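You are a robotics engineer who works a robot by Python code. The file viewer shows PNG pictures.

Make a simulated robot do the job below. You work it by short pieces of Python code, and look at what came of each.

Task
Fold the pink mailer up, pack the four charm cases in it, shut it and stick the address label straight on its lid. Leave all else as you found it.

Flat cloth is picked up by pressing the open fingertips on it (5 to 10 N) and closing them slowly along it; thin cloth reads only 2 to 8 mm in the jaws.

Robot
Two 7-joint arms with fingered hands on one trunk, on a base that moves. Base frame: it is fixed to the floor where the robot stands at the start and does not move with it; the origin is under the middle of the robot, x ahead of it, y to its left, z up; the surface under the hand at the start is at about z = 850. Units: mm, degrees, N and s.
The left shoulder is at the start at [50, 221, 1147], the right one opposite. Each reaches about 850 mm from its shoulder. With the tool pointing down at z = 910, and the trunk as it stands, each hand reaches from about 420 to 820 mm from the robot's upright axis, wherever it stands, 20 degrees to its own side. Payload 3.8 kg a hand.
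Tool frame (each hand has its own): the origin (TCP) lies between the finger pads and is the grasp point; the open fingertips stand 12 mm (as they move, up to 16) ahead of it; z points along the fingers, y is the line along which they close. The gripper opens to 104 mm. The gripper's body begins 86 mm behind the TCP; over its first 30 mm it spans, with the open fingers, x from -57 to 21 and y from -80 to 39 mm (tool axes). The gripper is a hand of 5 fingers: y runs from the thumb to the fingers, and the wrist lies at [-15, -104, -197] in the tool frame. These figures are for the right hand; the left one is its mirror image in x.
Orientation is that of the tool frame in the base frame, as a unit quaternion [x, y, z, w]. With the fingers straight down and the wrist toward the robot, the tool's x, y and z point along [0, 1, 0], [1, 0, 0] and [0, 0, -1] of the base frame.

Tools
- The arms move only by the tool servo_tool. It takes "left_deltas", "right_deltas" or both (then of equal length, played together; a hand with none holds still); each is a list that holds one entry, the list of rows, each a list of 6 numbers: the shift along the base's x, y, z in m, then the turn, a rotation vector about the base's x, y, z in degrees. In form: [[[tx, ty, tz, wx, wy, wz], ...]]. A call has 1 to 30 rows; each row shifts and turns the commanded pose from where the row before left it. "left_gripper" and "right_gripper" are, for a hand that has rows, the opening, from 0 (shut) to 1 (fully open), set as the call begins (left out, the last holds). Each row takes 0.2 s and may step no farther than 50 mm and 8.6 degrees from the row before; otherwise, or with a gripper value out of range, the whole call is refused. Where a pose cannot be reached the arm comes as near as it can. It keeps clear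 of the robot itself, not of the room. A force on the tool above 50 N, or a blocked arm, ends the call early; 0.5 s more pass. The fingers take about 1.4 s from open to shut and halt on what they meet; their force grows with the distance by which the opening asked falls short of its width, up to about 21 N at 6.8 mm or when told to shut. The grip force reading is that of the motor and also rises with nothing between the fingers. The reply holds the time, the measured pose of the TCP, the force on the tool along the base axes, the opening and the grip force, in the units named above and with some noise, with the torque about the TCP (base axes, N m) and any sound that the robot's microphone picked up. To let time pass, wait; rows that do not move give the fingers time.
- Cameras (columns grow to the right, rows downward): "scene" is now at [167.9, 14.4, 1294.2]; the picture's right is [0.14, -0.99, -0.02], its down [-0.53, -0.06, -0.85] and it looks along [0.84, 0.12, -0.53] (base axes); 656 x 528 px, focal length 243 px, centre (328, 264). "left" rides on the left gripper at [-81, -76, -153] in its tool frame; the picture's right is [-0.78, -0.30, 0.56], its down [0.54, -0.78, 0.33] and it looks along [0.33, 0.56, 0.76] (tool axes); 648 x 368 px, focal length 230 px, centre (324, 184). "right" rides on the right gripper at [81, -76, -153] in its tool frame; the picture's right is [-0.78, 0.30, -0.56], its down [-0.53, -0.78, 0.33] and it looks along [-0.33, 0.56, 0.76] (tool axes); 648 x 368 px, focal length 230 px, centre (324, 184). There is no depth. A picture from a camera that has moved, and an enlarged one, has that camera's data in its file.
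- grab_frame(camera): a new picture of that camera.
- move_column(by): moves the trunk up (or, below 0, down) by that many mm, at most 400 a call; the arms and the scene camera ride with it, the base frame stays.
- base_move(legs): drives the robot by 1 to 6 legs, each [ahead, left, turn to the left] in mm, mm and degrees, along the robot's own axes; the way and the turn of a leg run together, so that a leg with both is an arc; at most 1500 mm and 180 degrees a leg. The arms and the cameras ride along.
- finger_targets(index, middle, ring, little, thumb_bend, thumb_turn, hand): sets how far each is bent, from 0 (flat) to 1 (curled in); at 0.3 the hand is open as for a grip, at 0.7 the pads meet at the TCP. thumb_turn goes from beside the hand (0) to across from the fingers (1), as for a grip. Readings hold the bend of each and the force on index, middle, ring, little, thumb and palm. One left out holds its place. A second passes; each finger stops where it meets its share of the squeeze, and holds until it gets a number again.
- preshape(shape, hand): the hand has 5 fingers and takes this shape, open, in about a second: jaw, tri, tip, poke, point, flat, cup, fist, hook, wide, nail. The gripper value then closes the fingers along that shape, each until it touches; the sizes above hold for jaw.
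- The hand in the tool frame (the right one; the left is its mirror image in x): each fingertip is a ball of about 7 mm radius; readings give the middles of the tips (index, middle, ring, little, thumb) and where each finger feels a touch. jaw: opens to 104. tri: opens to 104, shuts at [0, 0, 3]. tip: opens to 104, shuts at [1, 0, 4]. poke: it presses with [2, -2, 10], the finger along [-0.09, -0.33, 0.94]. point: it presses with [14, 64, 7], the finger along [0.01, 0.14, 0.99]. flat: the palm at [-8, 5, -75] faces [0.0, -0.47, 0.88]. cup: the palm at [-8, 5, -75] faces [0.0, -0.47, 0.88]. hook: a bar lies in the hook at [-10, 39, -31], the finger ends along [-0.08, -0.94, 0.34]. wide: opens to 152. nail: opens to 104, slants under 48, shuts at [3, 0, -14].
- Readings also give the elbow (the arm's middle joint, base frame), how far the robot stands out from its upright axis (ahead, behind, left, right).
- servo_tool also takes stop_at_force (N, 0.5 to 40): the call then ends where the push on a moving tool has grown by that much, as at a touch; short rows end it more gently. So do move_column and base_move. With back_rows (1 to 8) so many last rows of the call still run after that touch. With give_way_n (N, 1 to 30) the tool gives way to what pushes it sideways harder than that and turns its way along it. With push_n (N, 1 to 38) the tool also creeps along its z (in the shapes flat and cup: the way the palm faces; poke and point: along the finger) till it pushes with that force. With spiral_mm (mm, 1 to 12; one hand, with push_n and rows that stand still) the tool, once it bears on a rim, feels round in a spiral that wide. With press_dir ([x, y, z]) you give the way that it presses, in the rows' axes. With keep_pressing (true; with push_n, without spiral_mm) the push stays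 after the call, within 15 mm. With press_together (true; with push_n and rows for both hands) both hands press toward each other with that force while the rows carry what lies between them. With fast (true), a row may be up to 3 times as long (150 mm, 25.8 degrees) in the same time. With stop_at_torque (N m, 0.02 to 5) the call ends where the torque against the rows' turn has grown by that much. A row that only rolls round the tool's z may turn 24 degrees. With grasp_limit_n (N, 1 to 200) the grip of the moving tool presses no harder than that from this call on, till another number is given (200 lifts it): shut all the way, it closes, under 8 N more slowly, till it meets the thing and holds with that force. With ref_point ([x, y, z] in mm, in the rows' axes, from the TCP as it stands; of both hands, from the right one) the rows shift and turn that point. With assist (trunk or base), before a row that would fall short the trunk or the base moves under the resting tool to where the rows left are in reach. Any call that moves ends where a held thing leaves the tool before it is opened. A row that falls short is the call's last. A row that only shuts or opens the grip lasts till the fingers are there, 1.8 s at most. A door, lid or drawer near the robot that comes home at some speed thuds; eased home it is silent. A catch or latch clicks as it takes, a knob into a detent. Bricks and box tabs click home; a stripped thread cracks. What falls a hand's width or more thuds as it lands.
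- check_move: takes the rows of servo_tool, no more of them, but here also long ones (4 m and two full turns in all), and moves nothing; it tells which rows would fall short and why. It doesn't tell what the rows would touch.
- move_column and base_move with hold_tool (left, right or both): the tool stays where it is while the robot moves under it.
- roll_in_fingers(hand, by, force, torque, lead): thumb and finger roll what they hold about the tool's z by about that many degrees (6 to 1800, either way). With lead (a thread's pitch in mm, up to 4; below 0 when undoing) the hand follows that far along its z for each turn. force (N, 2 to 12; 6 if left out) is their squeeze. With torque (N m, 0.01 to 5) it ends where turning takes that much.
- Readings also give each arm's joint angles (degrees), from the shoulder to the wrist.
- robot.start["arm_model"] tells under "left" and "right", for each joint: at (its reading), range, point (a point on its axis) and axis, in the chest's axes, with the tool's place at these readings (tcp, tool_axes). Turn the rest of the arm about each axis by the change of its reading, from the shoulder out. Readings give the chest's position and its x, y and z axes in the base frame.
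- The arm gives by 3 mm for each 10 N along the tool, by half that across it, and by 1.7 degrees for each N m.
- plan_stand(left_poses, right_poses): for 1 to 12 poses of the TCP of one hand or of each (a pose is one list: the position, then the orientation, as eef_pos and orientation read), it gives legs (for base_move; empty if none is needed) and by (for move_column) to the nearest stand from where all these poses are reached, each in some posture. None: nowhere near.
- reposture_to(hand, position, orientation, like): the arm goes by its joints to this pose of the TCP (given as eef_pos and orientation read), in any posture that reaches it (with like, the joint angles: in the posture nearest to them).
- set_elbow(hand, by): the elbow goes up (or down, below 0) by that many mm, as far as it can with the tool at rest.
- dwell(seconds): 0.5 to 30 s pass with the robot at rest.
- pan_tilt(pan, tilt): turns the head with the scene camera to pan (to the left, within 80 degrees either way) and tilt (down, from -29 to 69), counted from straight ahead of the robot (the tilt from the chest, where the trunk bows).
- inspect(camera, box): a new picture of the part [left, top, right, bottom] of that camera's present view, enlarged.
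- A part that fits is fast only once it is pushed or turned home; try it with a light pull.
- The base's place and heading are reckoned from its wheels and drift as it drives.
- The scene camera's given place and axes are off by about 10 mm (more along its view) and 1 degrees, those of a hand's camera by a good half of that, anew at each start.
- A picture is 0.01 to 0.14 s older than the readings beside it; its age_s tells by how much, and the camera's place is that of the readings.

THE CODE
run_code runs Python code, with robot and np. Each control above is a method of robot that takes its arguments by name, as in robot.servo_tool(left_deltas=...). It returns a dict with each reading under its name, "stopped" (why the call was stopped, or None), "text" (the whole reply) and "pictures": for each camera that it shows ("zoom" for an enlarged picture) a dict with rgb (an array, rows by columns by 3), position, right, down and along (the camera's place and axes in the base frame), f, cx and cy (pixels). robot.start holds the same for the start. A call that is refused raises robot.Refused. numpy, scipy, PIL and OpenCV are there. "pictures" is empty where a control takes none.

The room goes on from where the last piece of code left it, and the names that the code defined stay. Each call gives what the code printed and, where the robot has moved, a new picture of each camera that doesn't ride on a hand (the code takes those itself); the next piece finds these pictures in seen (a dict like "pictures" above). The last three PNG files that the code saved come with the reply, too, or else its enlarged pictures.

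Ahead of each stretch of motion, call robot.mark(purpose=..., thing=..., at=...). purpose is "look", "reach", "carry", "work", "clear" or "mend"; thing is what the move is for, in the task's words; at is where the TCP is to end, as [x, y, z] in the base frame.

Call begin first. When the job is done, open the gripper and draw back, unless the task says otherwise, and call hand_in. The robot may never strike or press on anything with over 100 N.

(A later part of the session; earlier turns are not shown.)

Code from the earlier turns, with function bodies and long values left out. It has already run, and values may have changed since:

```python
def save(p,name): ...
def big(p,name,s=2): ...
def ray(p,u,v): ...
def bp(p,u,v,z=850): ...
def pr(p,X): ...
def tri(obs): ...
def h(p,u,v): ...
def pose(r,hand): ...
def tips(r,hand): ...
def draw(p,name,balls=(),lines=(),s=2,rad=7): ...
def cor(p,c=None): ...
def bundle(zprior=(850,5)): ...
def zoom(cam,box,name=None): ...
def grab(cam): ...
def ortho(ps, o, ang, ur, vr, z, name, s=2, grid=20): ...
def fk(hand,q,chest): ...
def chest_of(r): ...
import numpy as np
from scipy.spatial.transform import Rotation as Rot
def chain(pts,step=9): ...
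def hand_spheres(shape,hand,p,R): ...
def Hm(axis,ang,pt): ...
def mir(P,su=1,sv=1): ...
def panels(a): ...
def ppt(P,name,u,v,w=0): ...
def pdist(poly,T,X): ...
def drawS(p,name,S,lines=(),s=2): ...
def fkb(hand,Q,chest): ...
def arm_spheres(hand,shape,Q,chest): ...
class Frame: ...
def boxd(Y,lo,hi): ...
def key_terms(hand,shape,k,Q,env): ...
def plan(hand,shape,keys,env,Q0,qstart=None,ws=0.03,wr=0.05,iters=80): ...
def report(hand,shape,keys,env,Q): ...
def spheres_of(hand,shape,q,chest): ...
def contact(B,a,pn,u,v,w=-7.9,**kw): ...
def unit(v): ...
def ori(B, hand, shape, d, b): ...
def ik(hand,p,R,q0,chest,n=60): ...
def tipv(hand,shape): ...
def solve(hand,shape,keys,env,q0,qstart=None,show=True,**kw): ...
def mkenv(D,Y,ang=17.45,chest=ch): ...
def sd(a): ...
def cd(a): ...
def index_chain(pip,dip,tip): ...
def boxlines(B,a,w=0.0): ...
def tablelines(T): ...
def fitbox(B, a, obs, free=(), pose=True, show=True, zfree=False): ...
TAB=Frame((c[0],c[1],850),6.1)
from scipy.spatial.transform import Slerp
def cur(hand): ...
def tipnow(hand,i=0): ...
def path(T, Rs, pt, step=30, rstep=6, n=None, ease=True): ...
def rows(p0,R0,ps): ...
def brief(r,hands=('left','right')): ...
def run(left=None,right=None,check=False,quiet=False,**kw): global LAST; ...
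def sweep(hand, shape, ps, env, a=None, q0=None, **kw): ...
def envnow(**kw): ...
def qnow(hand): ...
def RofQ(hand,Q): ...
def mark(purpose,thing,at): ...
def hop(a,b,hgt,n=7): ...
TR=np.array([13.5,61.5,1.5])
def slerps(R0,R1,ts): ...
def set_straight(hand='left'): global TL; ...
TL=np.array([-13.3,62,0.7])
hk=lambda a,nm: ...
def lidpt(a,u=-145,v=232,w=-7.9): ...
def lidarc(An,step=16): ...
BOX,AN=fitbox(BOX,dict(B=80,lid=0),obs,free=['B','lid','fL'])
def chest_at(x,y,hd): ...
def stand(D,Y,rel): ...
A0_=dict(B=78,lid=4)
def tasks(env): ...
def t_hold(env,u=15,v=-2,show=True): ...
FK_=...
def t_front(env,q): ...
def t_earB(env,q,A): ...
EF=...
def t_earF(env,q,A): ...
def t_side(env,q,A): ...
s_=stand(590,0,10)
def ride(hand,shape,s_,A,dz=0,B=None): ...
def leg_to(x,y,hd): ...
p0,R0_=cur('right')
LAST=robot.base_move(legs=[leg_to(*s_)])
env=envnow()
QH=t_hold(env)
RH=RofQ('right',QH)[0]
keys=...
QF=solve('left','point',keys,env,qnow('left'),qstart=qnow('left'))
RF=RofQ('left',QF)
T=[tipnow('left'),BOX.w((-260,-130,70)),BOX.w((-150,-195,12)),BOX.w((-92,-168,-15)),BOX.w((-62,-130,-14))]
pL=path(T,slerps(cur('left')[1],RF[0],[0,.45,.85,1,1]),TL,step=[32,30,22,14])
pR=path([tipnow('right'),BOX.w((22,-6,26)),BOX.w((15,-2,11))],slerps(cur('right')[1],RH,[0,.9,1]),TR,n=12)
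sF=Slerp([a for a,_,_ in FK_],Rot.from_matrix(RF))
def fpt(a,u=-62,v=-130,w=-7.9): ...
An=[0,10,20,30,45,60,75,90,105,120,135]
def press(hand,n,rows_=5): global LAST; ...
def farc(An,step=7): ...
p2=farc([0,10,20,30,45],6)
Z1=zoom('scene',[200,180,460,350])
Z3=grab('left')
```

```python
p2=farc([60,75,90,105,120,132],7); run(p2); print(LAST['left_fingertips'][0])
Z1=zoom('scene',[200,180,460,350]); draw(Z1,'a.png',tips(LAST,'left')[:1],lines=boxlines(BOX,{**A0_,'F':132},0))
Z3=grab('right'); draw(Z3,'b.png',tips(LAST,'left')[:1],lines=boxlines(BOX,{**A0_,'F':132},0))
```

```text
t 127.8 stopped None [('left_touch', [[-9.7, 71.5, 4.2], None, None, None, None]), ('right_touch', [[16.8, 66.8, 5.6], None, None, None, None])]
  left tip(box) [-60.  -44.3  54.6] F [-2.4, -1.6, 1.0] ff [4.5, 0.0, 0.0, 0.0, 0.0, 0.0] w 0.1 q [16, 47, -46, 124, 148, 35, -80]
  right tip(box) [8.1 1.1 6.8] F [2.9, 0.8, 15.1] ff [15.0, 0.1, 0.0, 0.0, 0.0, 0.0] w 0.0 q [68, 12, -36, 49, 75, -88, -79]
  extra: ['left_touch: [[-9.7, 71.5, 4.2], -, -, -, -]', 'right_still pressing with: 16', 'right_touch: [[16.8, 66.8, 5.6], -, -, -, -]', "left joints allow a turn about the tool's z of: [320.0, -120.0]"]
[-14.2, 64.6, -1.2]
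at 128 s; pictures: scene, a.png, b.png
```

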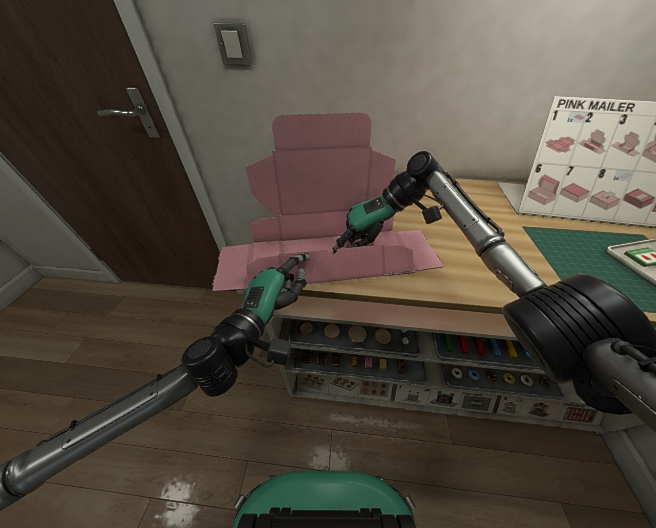

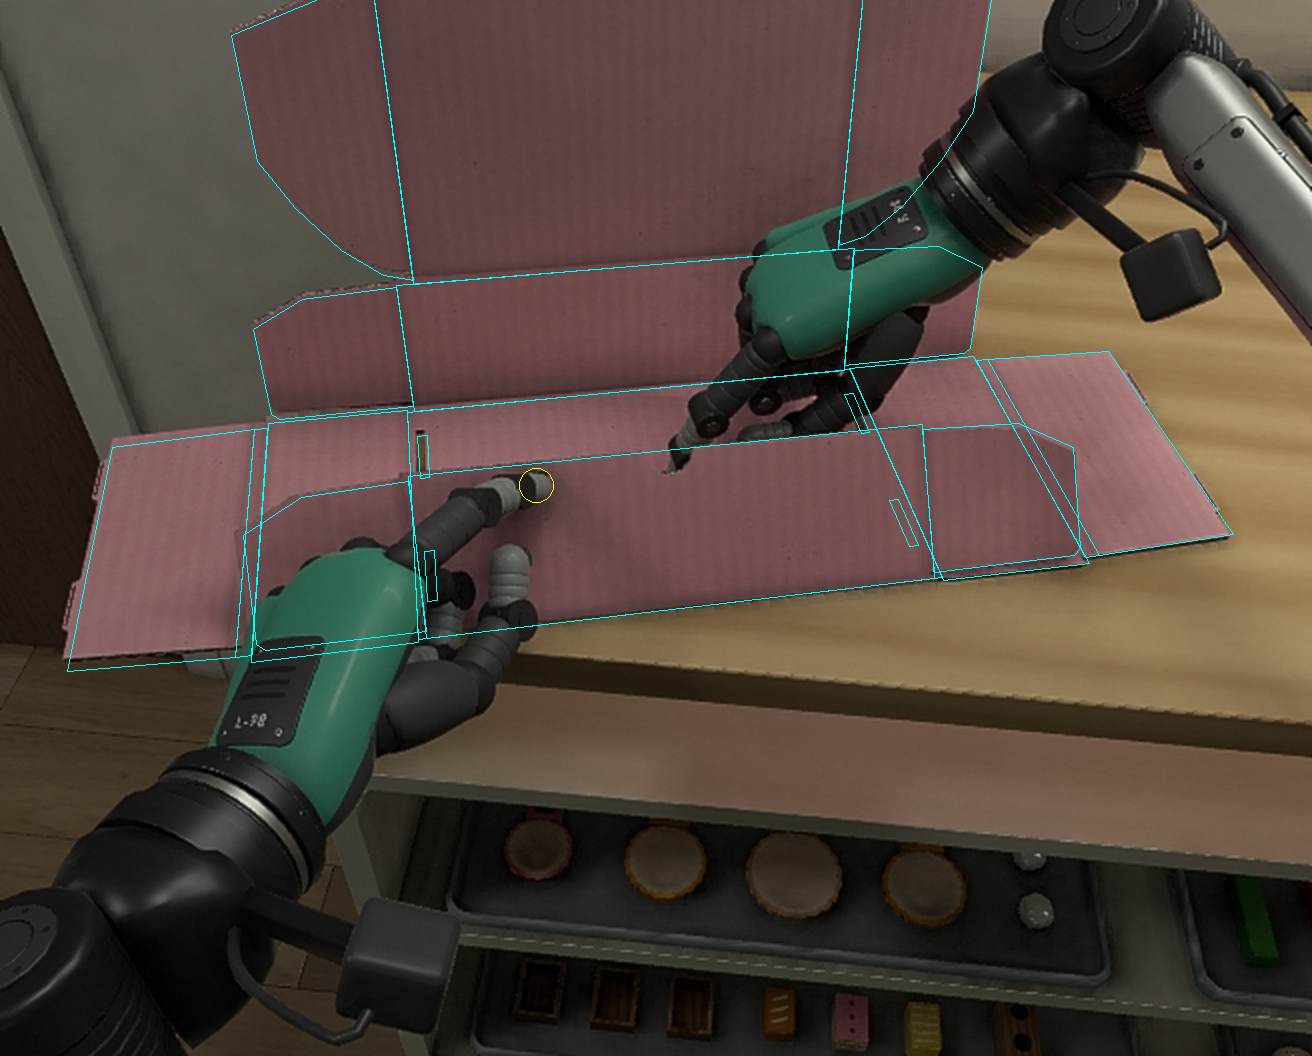

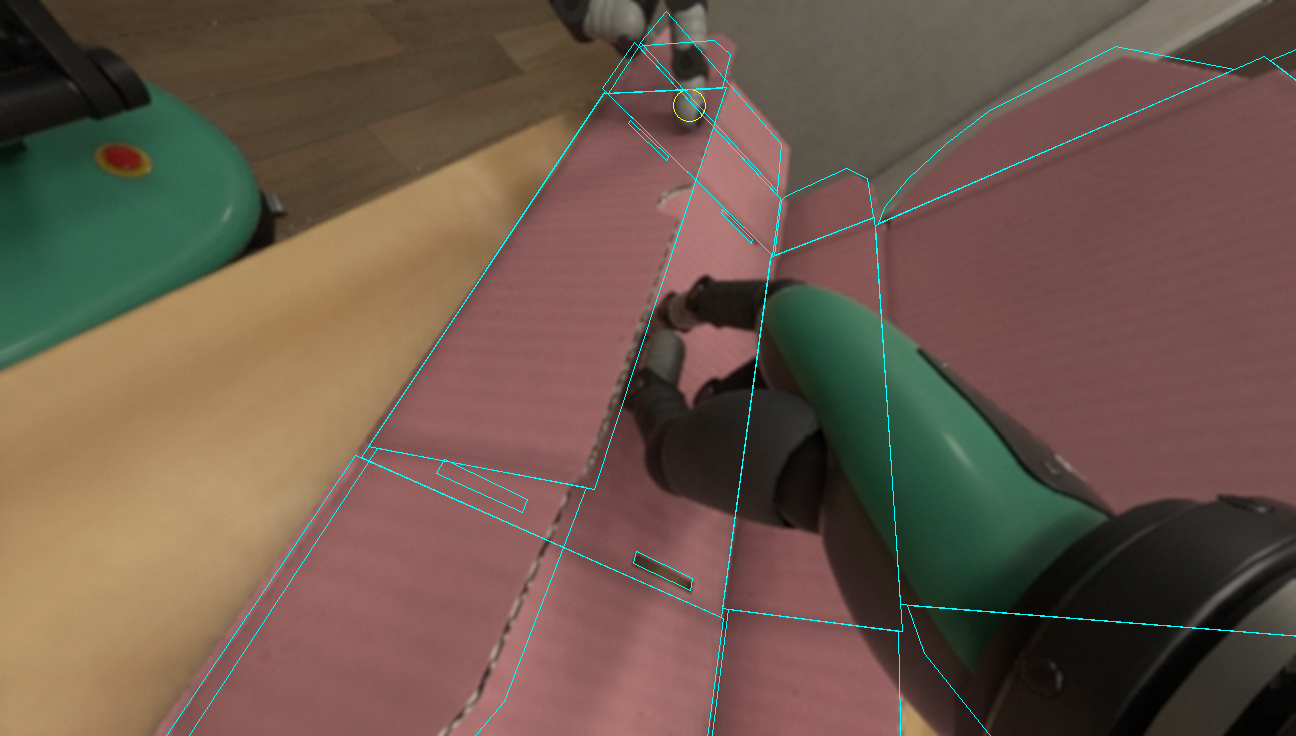

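```python
def nudge(hand,d,n=3,**kw):
    global LAST
    d=BOX.R@np.array(d,float)/1000/n
    LAST=robot.servo_tool(**{hand+'_deltas':[[[float(x) for x in d]+[0.,0.,0.]]*n]},**kw); brief(LAST,[hand])
nudge('left',(0,5.5,-8))
for i in range(3):
    LAST=robot.dwell(seconds=3); print(LAST['t'],LAST['left_mean force'],LAST['left_finger forces'][0],BOX.l(tipnow('left')))
Z1=zoom('scene',[200,180,460,350]); draw(Z1,'a.png',tips(LAST,'left')[:1],lines=boxlines(BOX,{**A0_,'F':135},0))
Z3=grab('right'); draw(Z3,'b.png',tips(LAST,'left')[:1],lines=boxlines(BOX,{**A0_,'F':135},0))
```

```text
t 128.9 stopped None [('left_touch', [[-10.7, 72.0, 3.9], None, None, None, None]), ('right_touch', [[17.5, 67.0, 4.7], None, None, None, None])]
  left tip(box) [-64.  -36.8  46.3] F [-0.8, -1.1, 2.6] ff [3.4, 0.0, 0.0, 0.1, 0.1, 0.0] w 0.1 q [16, 47, -46, 122, 146, 34, -79]
  extra: ['left_touch: [[-10.7, 72.0, 3.9], -, -, -, -]', 'right_still pressing with: 16', 'right_touch: [[17.5, 67.0, 4.7], -, -, -, -]', "left joints allow a turn about the tool's z of: [320.0, -120.0]"]
131.9 [-1.42, -0.66, 3.87] 4.4 [-62.4 -38.4  46.4]
134.9 [-1.25, -0.4, 3.38] 4.0 [-62.6 -38.8  46. ]
137.9 [-1.65, -0.56, 2.91] 3.8 [-63.8 -39.   45.3]
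at 138 s; pictures: scene, a.png, b.png
```

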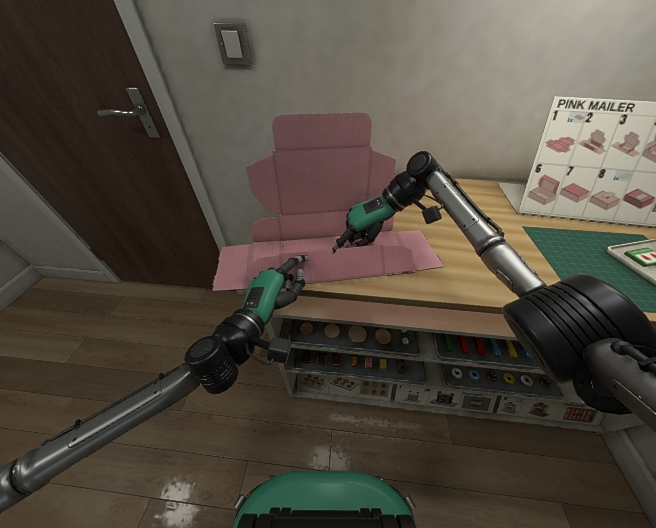

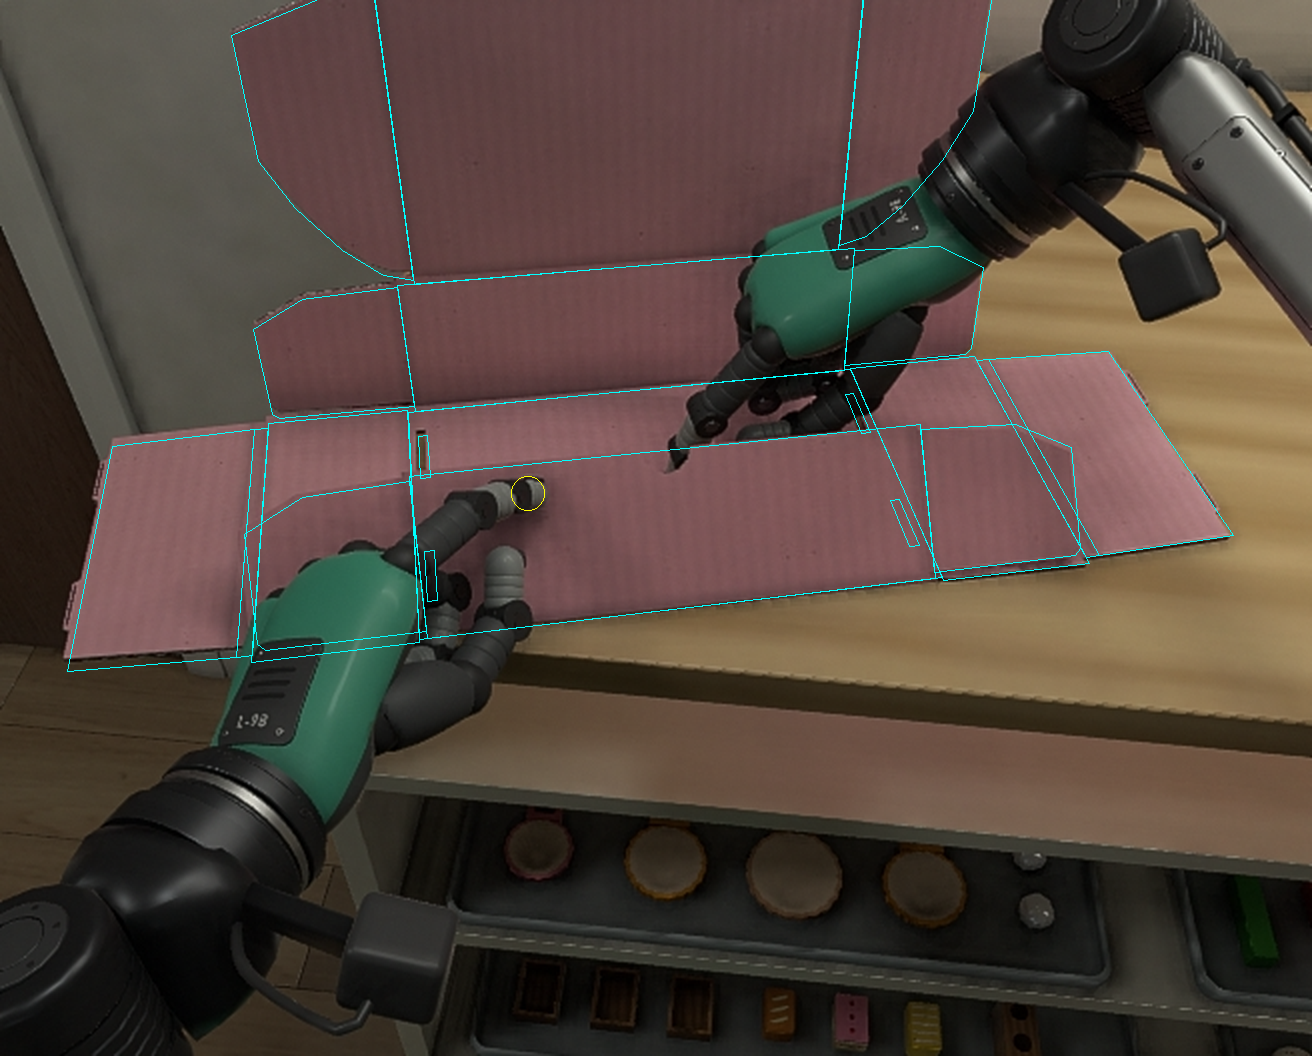

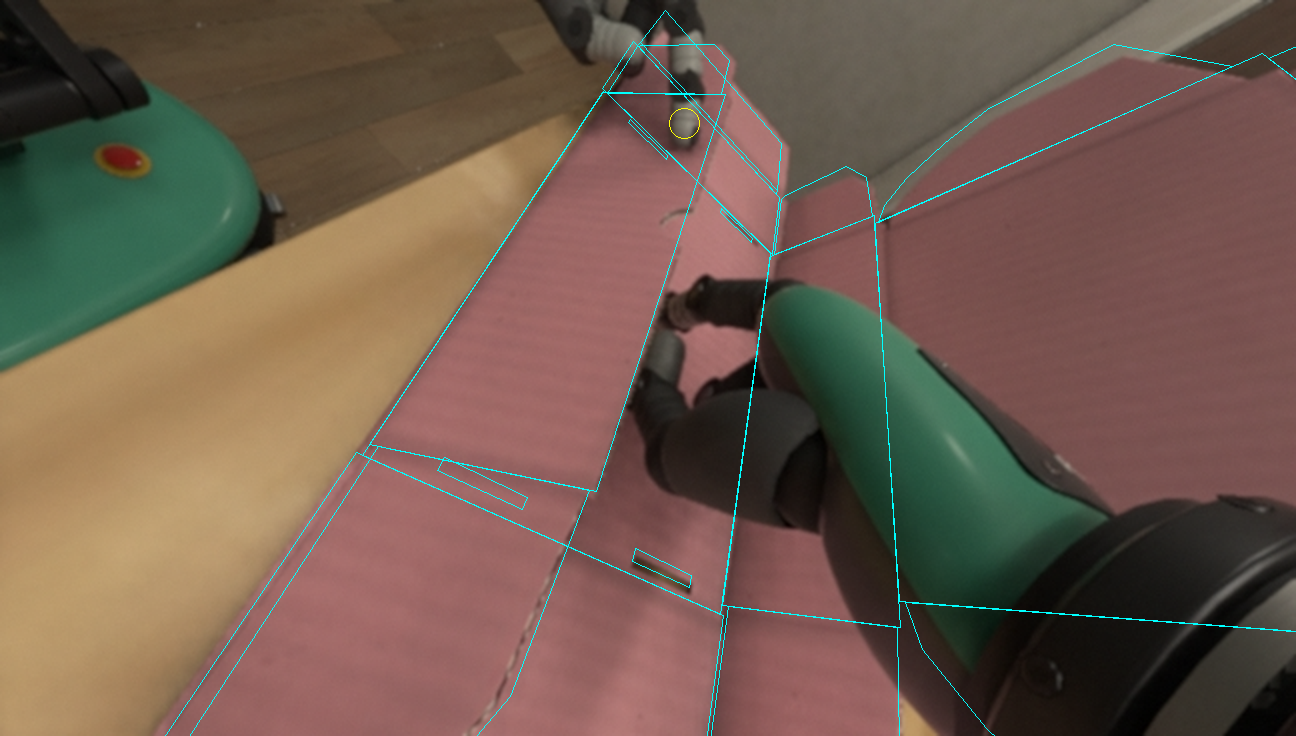

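```python
nudge('left',(0,2,-3),2)
for i in range(2):
    LAST=robot.dwell(seconds=2.5); print(LAST['t'],LAST['left_mean force'],LAST['left_finger forces'][0],BOX.l(tipnow('left')))
p2=farc([125,110,95,80,70],9); mark('clear','pink mailer',p2[-1][0]); run(p2)
Z1=zoom('scene',[200,180,460,350]); draw(Z1,'a.png',tips(LAST,'left')[:1],lines=boxlines(BOX,{**A0_,'F':82},0))
Z3=grab('right'); draw(Z3,'b.png',tips(LAST,'left')[:1],lines=boxlines(BOX,{**A0_,'F':82},0))
```

```text
t 139.0 stopped None [('left_touch', [[-11.1, 67.9, 6.4], None, None, None, None]), ('right_touch', [[17.2, 66.6, 5.3], None, None, None, None])]
  left tip(box) [-63.4 -37.   43.1] F [-5.3, -0.1, 3.6] ff [6.4, 0.0, 0.0, 0.1, 0.0, 0.0] w 0.0 q [16, 46, -46, 122, 146, 34, -79]
  extra: ['left_touch: [[-11.1, 67.9, 6.4], -, -, -, -]', 'right_still pressing with: 16', 'right_touch: [[17.2, 66.6, 5.3], -, -, -, -]', "left joints allow a turn about the tool's z of: [320.0, -120.0]"]
141.5 [-4.9, -0.32, 3.93] 6.1 [-62.3 -36.1  43. ]
144.0 [-4.25, -0.13, 4.07] 5.8 [-62.3 -35.7  43.2]
t 147.2 stopped None [('right_touch', [[18.5, 67.6, 5.2], None, None, None, None])]
  left tip(box) [-61.8 -98.5  45.7] F [0.0, 0.5, -0.6] ff [0.1, 0.0, 0.0, 0.1, 0.1, 0.1] w 95.9 q [-7, 39, -28, 123, 116, 8, -57]
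  right tip(box) [8.4 1.3 8.1] F [1.9, 1.4, 15.9] ff [15.5, 0.0, 0.0, 0.1, 0.0, 0.0] w 0.0 q [68, 12, -36, 49, 75, -88, -79]
  extra: ['right_still pressing with: 16', 'right_touch: [[18.5, 67.6, 5.2], -, -, -, -]', "left joints allow a turn about the tool's z of: [330.0, -50.0]"]
at 147 s; pictures: scene, a.png, b.png
```

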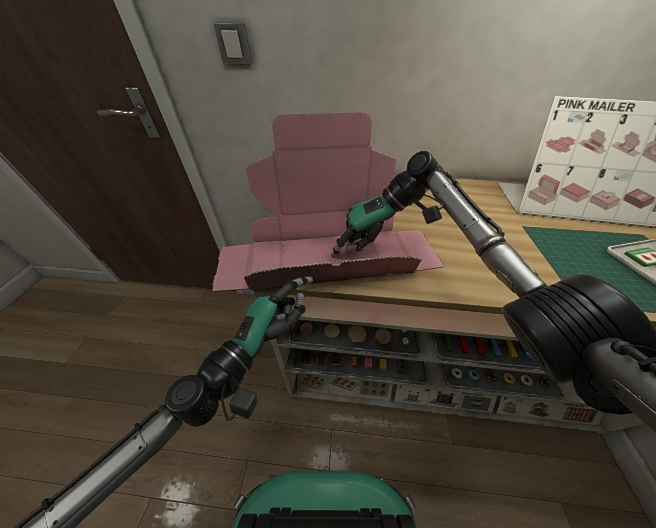

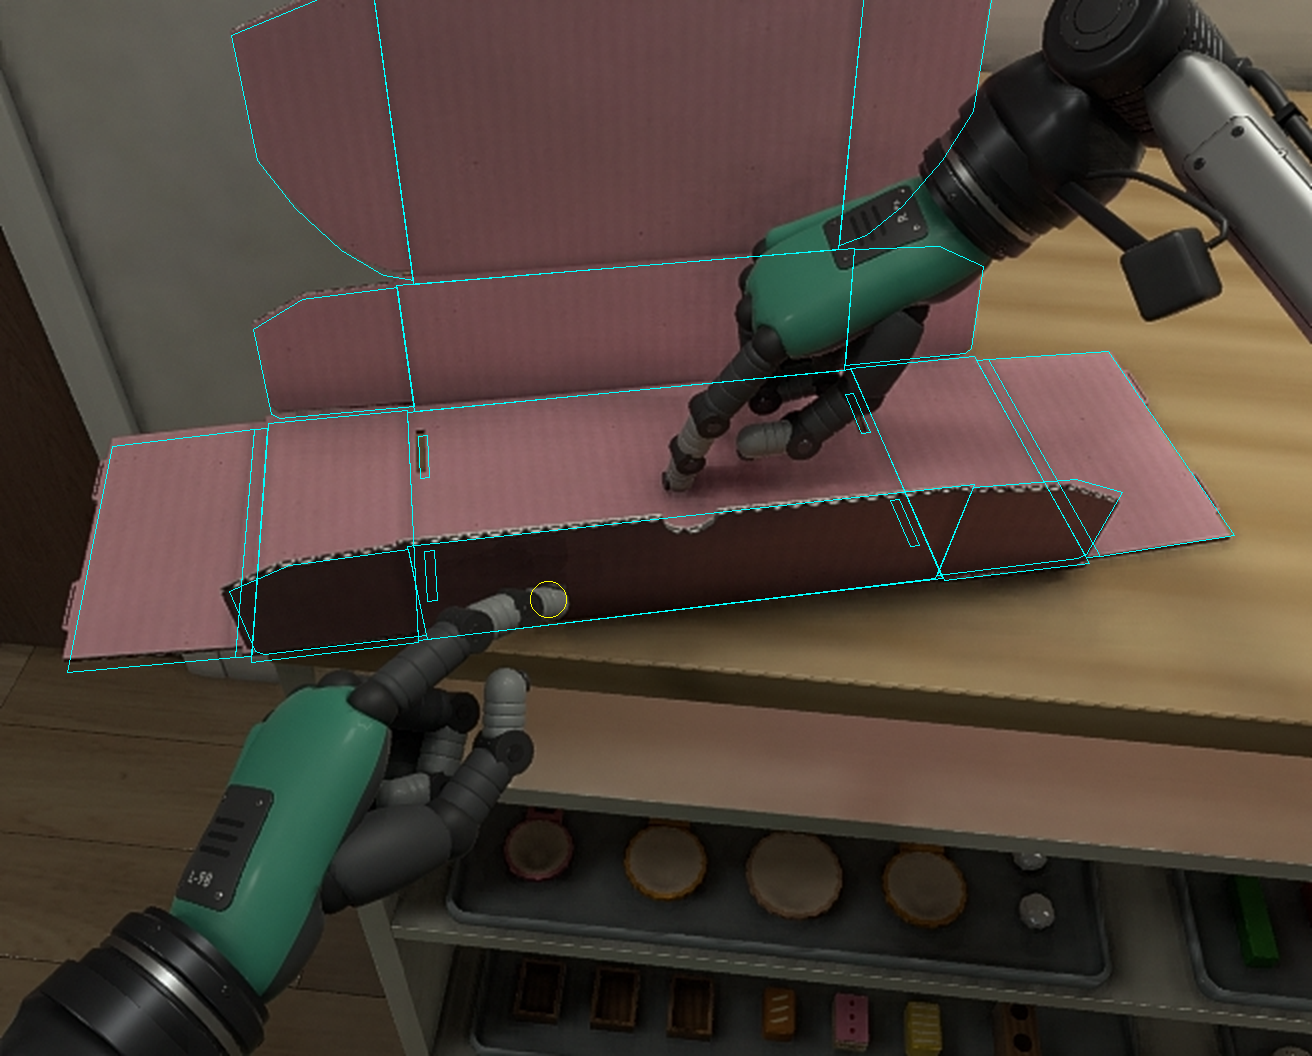

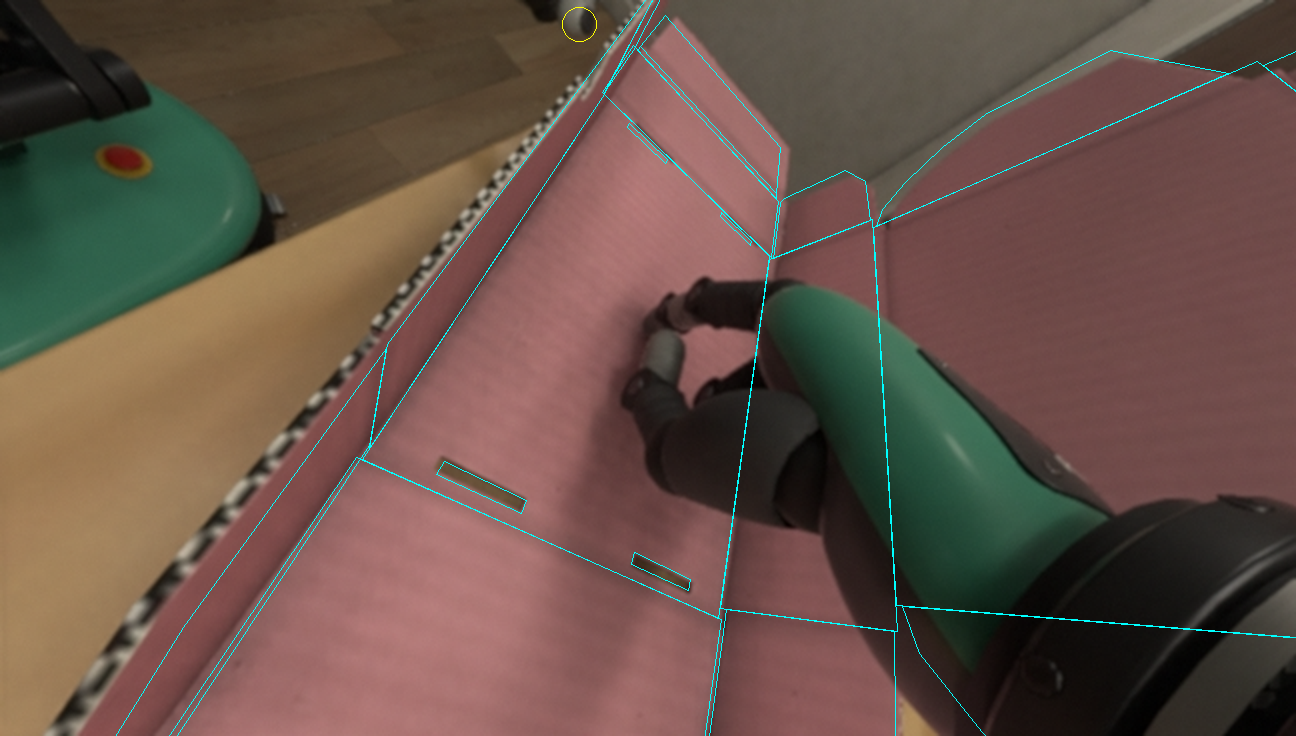

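```python
obs=[(Z1,63,657,'iL',-258.5,-69,.85),(Z1,111,438,'iL',-258.5,69,.85),(Z1,1231,538,'iR',258.5,-69,.85),(Z1,1110,353,'iR',258.5,69,.85),(Z1,420,431,'base',-109.2,54,.85),(Z1,423,472,'base',-109.2,24,.85),
(Z1,222,590,'eFL',-182,-126,0),(Z1,1119,496,'eFR',182,-126,0),(Z1,407,543,'F',-112.5,-143,0),(Z1,972,487,'F',112.5,-143,0),(Z3,372,328,'F',112.5,-143,0),(Z1,254,321,'eBL',-182,126,.85),(Z1,231,29,'fL',-164,260,.85),(Z3,440,468,'base',109.2,-54,.85),(Z3,524,506,'base',109.2,-24,.85)]
BOX,AN=fitbox(BOX,dict(B=78,lid=4,F=80),obs,free=['B','F'])
env=envnow(other=spheres_of('right','point',qnow('right'),chest_of(LAST))); AN=dict(AN)
keys=[contact(BOX,{**AN,'F':b,'eFL':a},'eFL',-169,-100,name='e%d'%a,ramp=0.1,wR=0.04,R=ori(BOX,'left','point',d,bb)) for (a,d,bb),b in zip(EF,(80,90,88,84,80,78))]
QE=solve('left','point',keys,env,qnow('left'),qstart=qnow('left')); RE=RofQ('left',QE)
```

```text
box [431.3 573.6 850.9] 21.1 {'B': 76.8, 'F': 80.0} res [1.7 1.5 0.3 0.4 0.9 0.4 1.2 0.7 2.3 1.  1.9 1.2 1.2 2.1 1.2]
left point cost 11.9
e0       [2, 78, -38, 132, 134, 27, -51] tip [-169, -86, 24] z [0.54, 0.36, -0.76] y [0.17, 0.84, 0.52] eFL:9 sL:19 tL:25
e30      [20, 78, -50, 125, 136, 20, -56] tip [-165, -53, 26] z [0.5, 0.37, -0.78] y [0.29, 0.78, 0.55] iL:10 eFL:14 sL:18
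e60      [31, 70, -45, 107, 123, -21, -46] tip [-148, -30, 28] z [0.53, 0.1, -0.84] y [0.62, 0.64, 0.47] iL:10 eFL:13 tL:15
e90      [35, 55, -37, 94, 116, -44, -47] tip [-120, -21, 32] z [0.53, -0.04, -0.84] y [0.74, 0.51, 0.44] eFL:13 iL:15 tL:18
e115     [42, 46, -36, 86, 111, -59, -48] tip [-96, -25, 35] z [0.49, -0.16, -0.86] y [0.83, 0.4, 0.4] eFL:13 tL:21 sL:21
e135     [47, 41, -38, 81, 108, -67, -47] tip [-78, -35, 35] z [0.43, -0.23, -0.87] y [0.88, 0.31, 0.35] eFL:11 sL:24 table:26
at 147 s; pictures: none, as the robot has not moved
```

```python
def mkarc(pn,angname,u,v,keysA,Rs,extra,hand='left'):
    sl=Slerp(keysA,Rot.from_matrix(Rs))
    def pt(a,w=-7.9,u_=None):
        A={**AN,angname:a}
        for k,vals in extra.items(): A[k]=float(np.interp(a,keysA,vals))
        return BOX.w(ppt(panels(A),pn,u if u_ is None else u_,v,w))
    def Rr(a): return sl(min(max(a,keysA[0]),keysA[-1])).as_matrix()
    def arc(An,step=8,pre=(),post=()):
        T=[tipnow(hand)]+[p for p,_ in pre]+[pt(a) for a in An]+[p for p,_ in post]; R=[cur(hand)[1]]+[r for _,r in pre]+[Rr(a) for a in An]+[r for _,r in post]
        return path(T,R,TL if hand=='left' else TR,step=[22]*len(pre)+[step]*len(An)+[22]*len(post))
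    return pt,Rr,arc
ept,eR,earc=mkarc('eFL','eFL',-169,-100,[a for a,_,_ in EF],RE,{'F':(80,90,88,84,80,78)})
p1=path([tipnow('left'),BOX.w((-110,-112,38)),ept(0,-16)],slerps(cur('left')[1],RE[0],[0,.5,1]),TL,step=20)
sweep('left','point',p1,env,AN,touch=('eFL',))
p2=path([ept(0,-16)]+[ept(a) for a in (0,15,30,45,60,75,90,105,120,138)],[RE[0]]+[eR(a) for a in (0,15,30,45,60,75,90,105,120,138)],TL,step=9)
run(p1+p2,check=True)
mark('reach','pink mailer',p1[-1][0]); run(p1)
p2=earc((0,15,30,45,60,75,90,105,120,138),9); mark('work','pink mailer',p2[-1][0]); run(p2)
Z1=zoom('scene',[200,180,400,330]); draw(Z1,'a.png',tips(LAST,'left')[:1],lines=boxlines(BOX,{**AN,'eFL':135},0))
Z3=grab('left'); draw(Z3,'b.png',tips(LAST,'left')[:1],lines=boxlines(BOX,{**AN,'eFL':135},0))
```

```text
left sweep 8 [('-ikerr', (-0.0, 7)), ('F', (14.5, 0)), ('eFL', (17.0, 7)), ('sL', (21.8, 7)), ('tL', (28.0, 7)), ('iL', (31.4, 7))] q end [-9, 76, -27, 133, 134, 26, -54]
rows 27 max step {'left': (np.float64(19.2), np.float64(5.9))}
['every row is in reach']
t 149.4 stopped None [('right_touch', [[17.5, 67.1, 5.2], None, None, None, None])]
  left tip(box) [-169.3  -94.2   23.2] F [0.8, -0.4, -0.1] ff [0.0, 0.0, 0.1, 0.0, 0.1, 0.1] w 95.9 q [-14, 73, -22, 133, 135, 24, -58]
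  right tip(box) [ 9.4 -0.6  8.2] F [1.4, 1.7, 15.0] ff [16.0, 0.1, 0.1, 0.0, 0.0, 0.1] w 0.0 q [68, 12, -36, 49, 75, -88, -79]
  extra: ['right_still pressing with: 16', 'right_touch: [[17.5, 67.1, 5.2], -, -, -, -]', "left joints allow a turn about the tool's z of: [20.0, -30.0]"]
t 153.7 stopped None [('left_touch', [[-18.1, 67.8, 5.4], None, None, None, None]), ('right_touch', [[18.0, 66.7, 5.6], None, None, None, None])]
  left tip(box) [-75.2 -38.9  35.4] F [0.2, 1.7, -0.4] ff [0.5, 0.0, 0.1, 0.0, 0.0, 0.0] w 0.0 q [71, 52, -77, 82, 136, -52, -57]
  right tip(box) [ 9.3 -0.7  8.1] F [2.4, 1.3, 16.4] ff [15.6, 0.0, 0.0, 0.0, 0.1, 0.1] w 95.6 q [68, 12, -36, 49, 75, -88, -79]
  extra: ['left_touch: [[-18.1, 67.8, 5.4], -, -, -, -]', 'right_still pressing with: 16', 'right_touch: [[18.0, 66.7, 5.6], -, -, -, -]', "left joints allow a turn about the tool's z of: [80.0, -40.0]"]
at 154 s; pictures: scene, a.png, b.png
```

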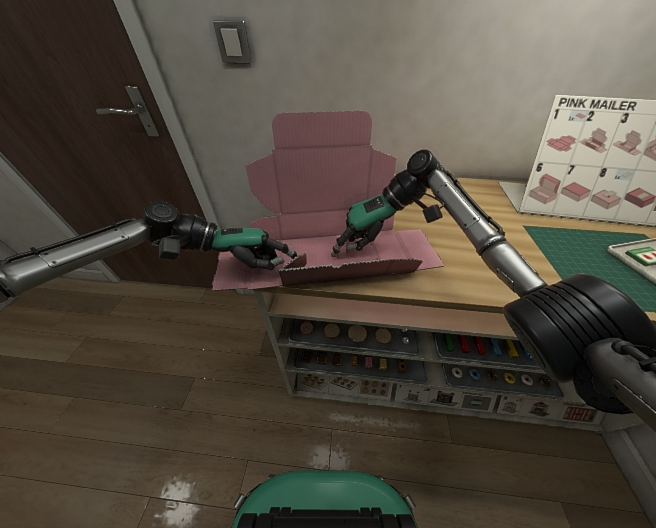

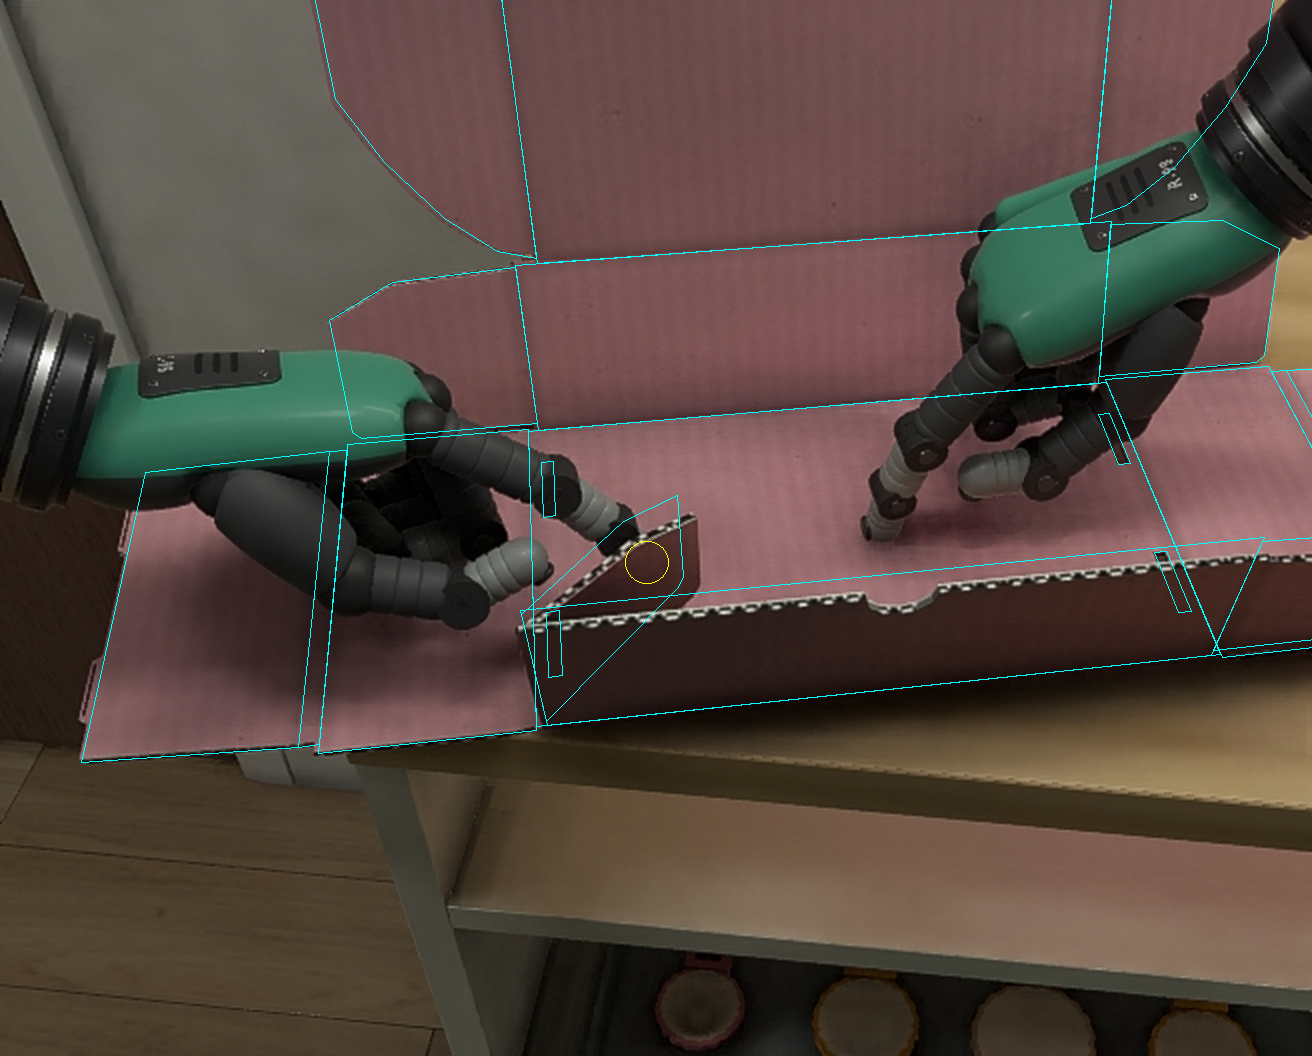

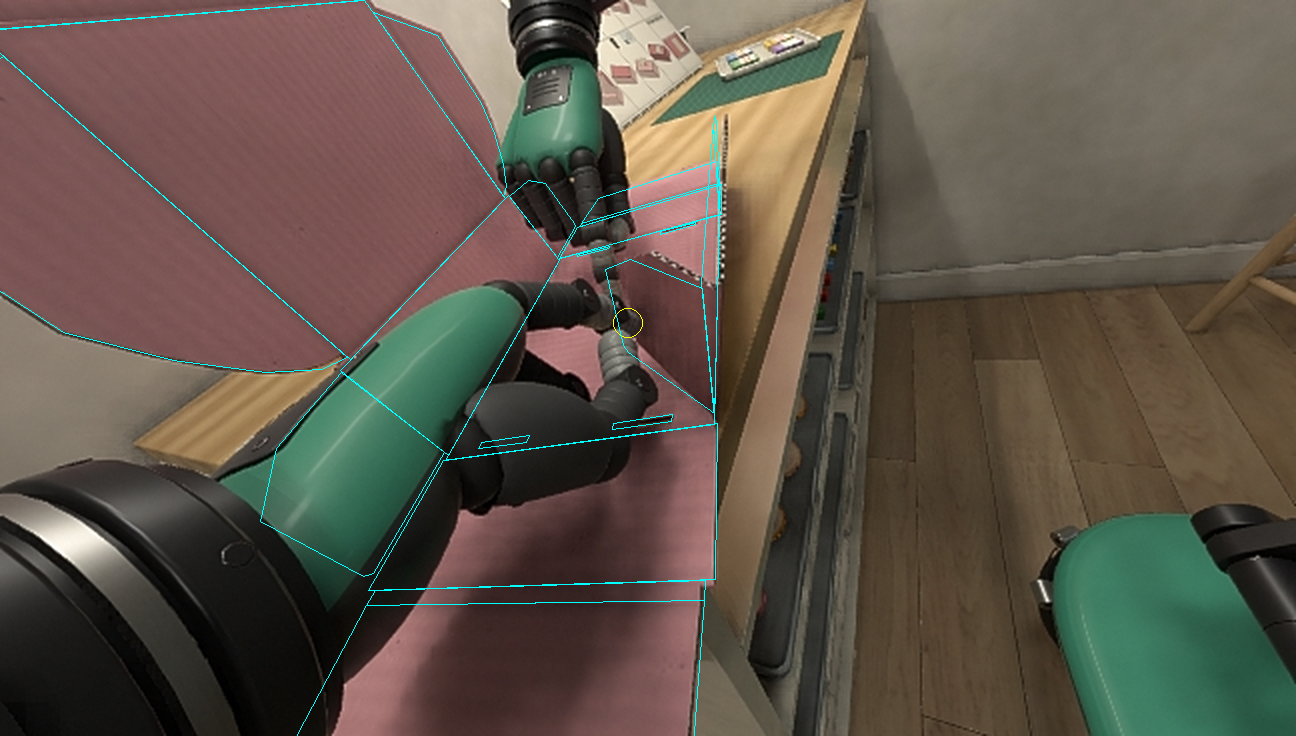

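```python
p1=zoom('scene',[170,130,450,355]); draw(p1,'a.png',[],boxlines(BOX,{**AN,'F':75,'eFL':137}))
big(grab('left'),'b.png'); big(grab('right'),'c.png')
```

```text
at 154 s; pictures: a.png, b.png, c.png
```

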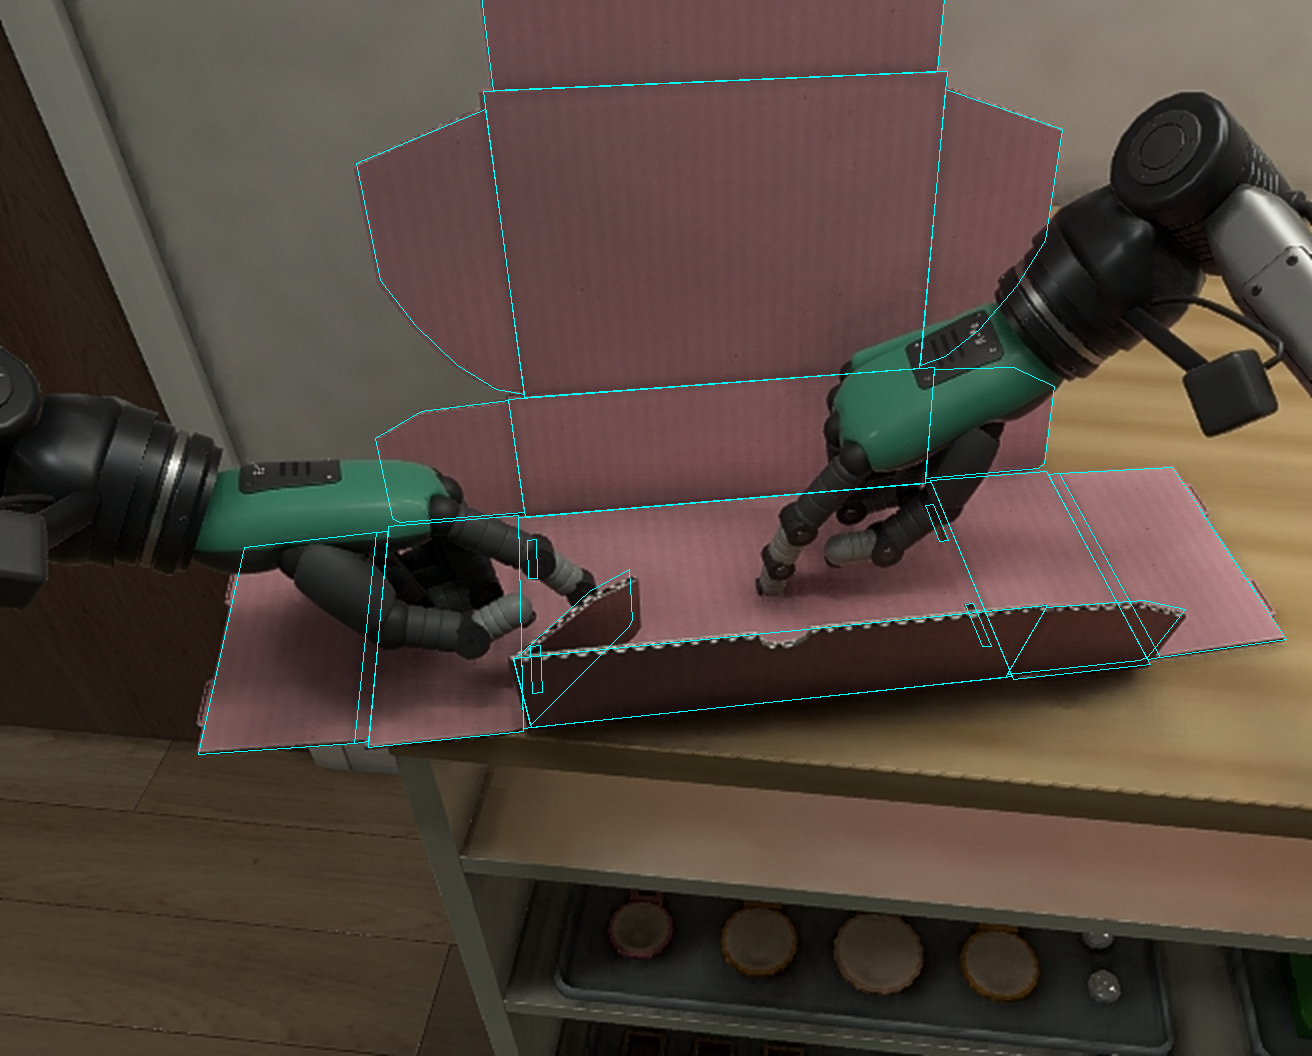

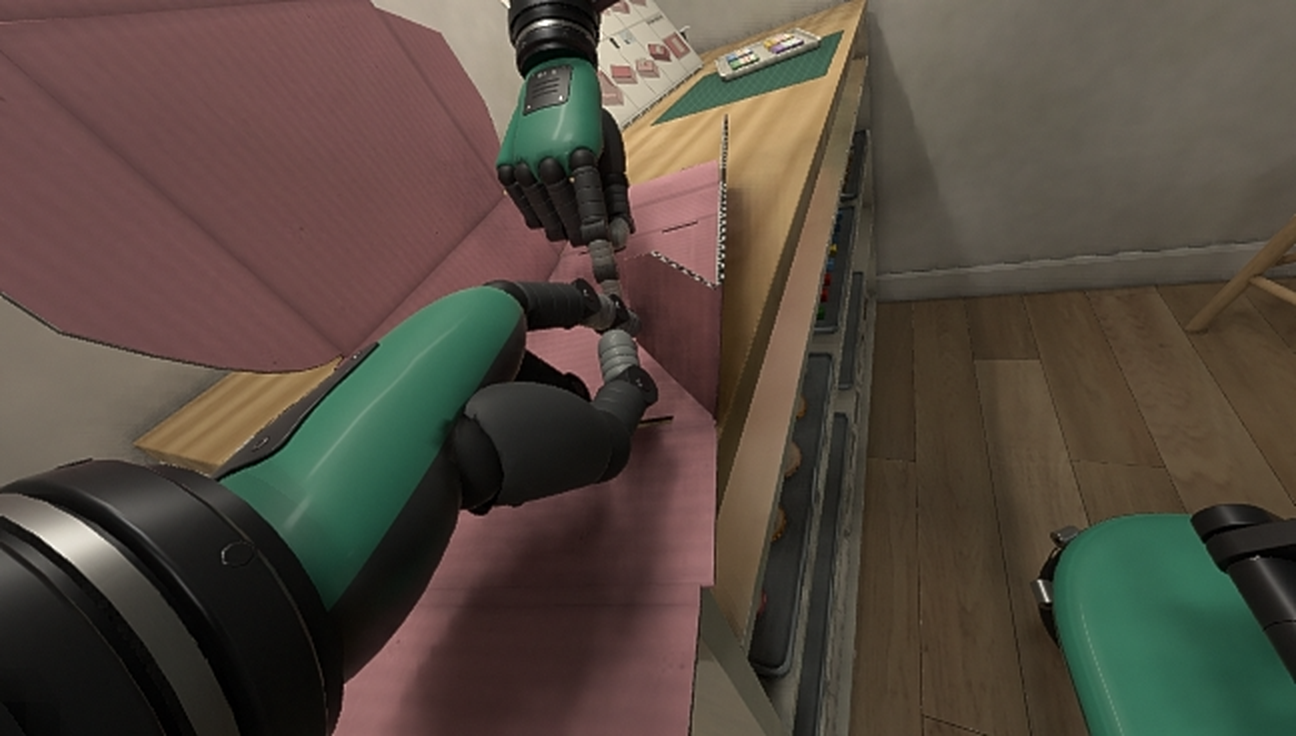

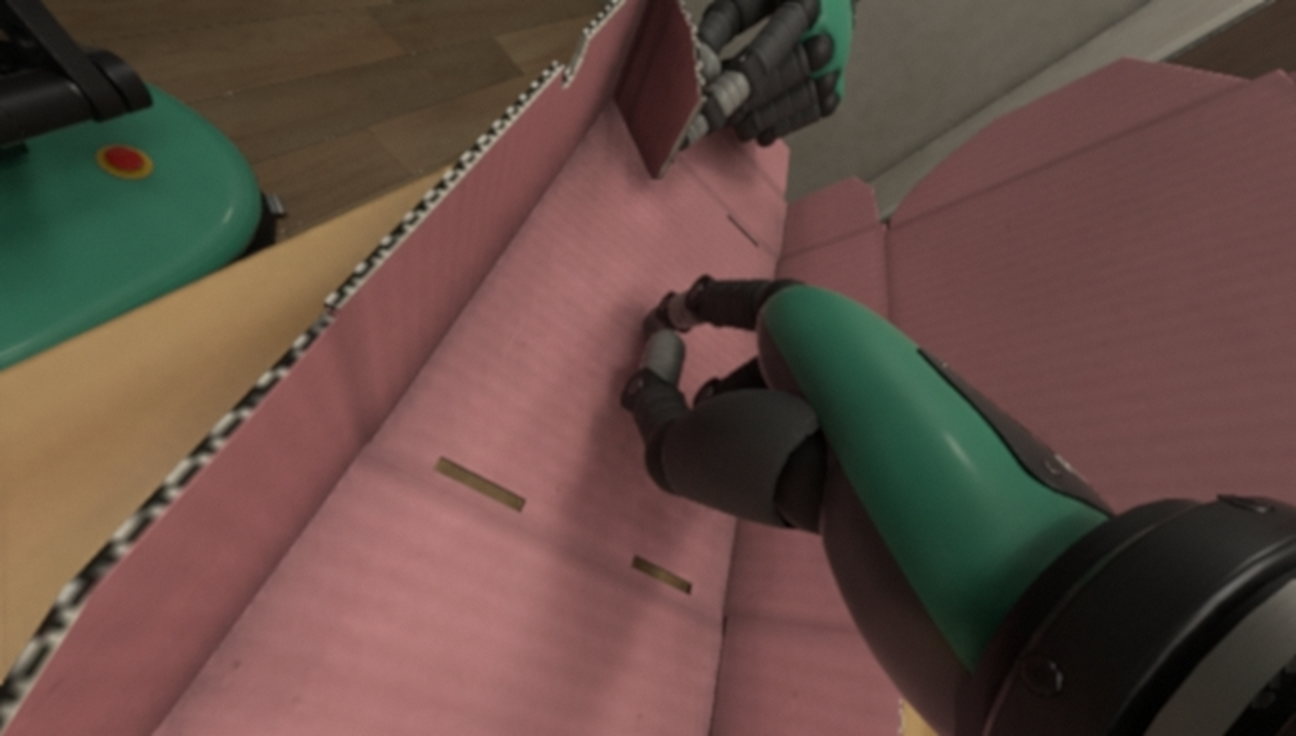

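```python
mark('work','front left ear of the mailer',cur('left')[0]+BOX.R@[2.5,-4,0])
nudge('left',(2.5,-4,0),2)
LAST=robot.dwell(seconds=6); brief(LAST)
p1=zoom('scene',[250,220,370,316]); draw(p1,'a.png',[tipnow('left')],boxlines(BOX,{**AN,'F':75,'eFL':142}))
```

```text
t 154.6 stopped None [('left_touch', [[-18.2, 68.3, 5.3], None, None, None, None]), ('right_touch', [[17.5, 67.0, 5.4], None, None, None, None])]
  left tip(box) [-72.9 -41.5  35.5] F [0.8, 0.6, -1.0] ff [0.4, 0.0, 0.0, 0.0, 0.0, 0.0] w 96.0 q [71, 53, -77, 84, 135, -51, -56]
  extra: ['left_touch: [[-18.2, 68.3, 5.3], -, -, -, -]', 'right_still pressing with: 16', 'right_touch: [[17.5, 67.0, 5.4], -, -, -, -]', "left joints allow a turn about the tool's z of: [90.0, -30.0]"]
t 160.6 stopped None [('left_touch', [[-17.9, 67.3, 4.4], None, None, None, None]), ('right_touch', [[18.2, 67.2, 4.4], None, None, None, None])]
  left tip(box) [-72.6 -41.2  34.8] F [1.3, -0.2, -0.4] ff [0.4, 0.0, 0.0, 0.0, 0.0, 0.1] w 96.0 q [71, 53, -77, 84, 136, -51, -56]
  right tip(box) [10.7 -0.7  8.3] F [2.4, 1.9, 15.4] ff [15.7, 0.1, 0.0, 0.0, 0.0, 0.0] w 95.6 q [68, 12, -36, 49, 75, -88, -79]
  extra: ['left_mean force: [0.26, 0.3, 0.17]', 'left_touch: [[-17.9, 67.3, 4.4], -, -, -, -]', 'right_mean force: [1.94, 1.17, 15.71]', 'right_still pressing with: 16', 'right_touch: [[18.2, 67.2, 4.4], -, -, -, -]']
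at 161 s; pictures: scene, a.png
```

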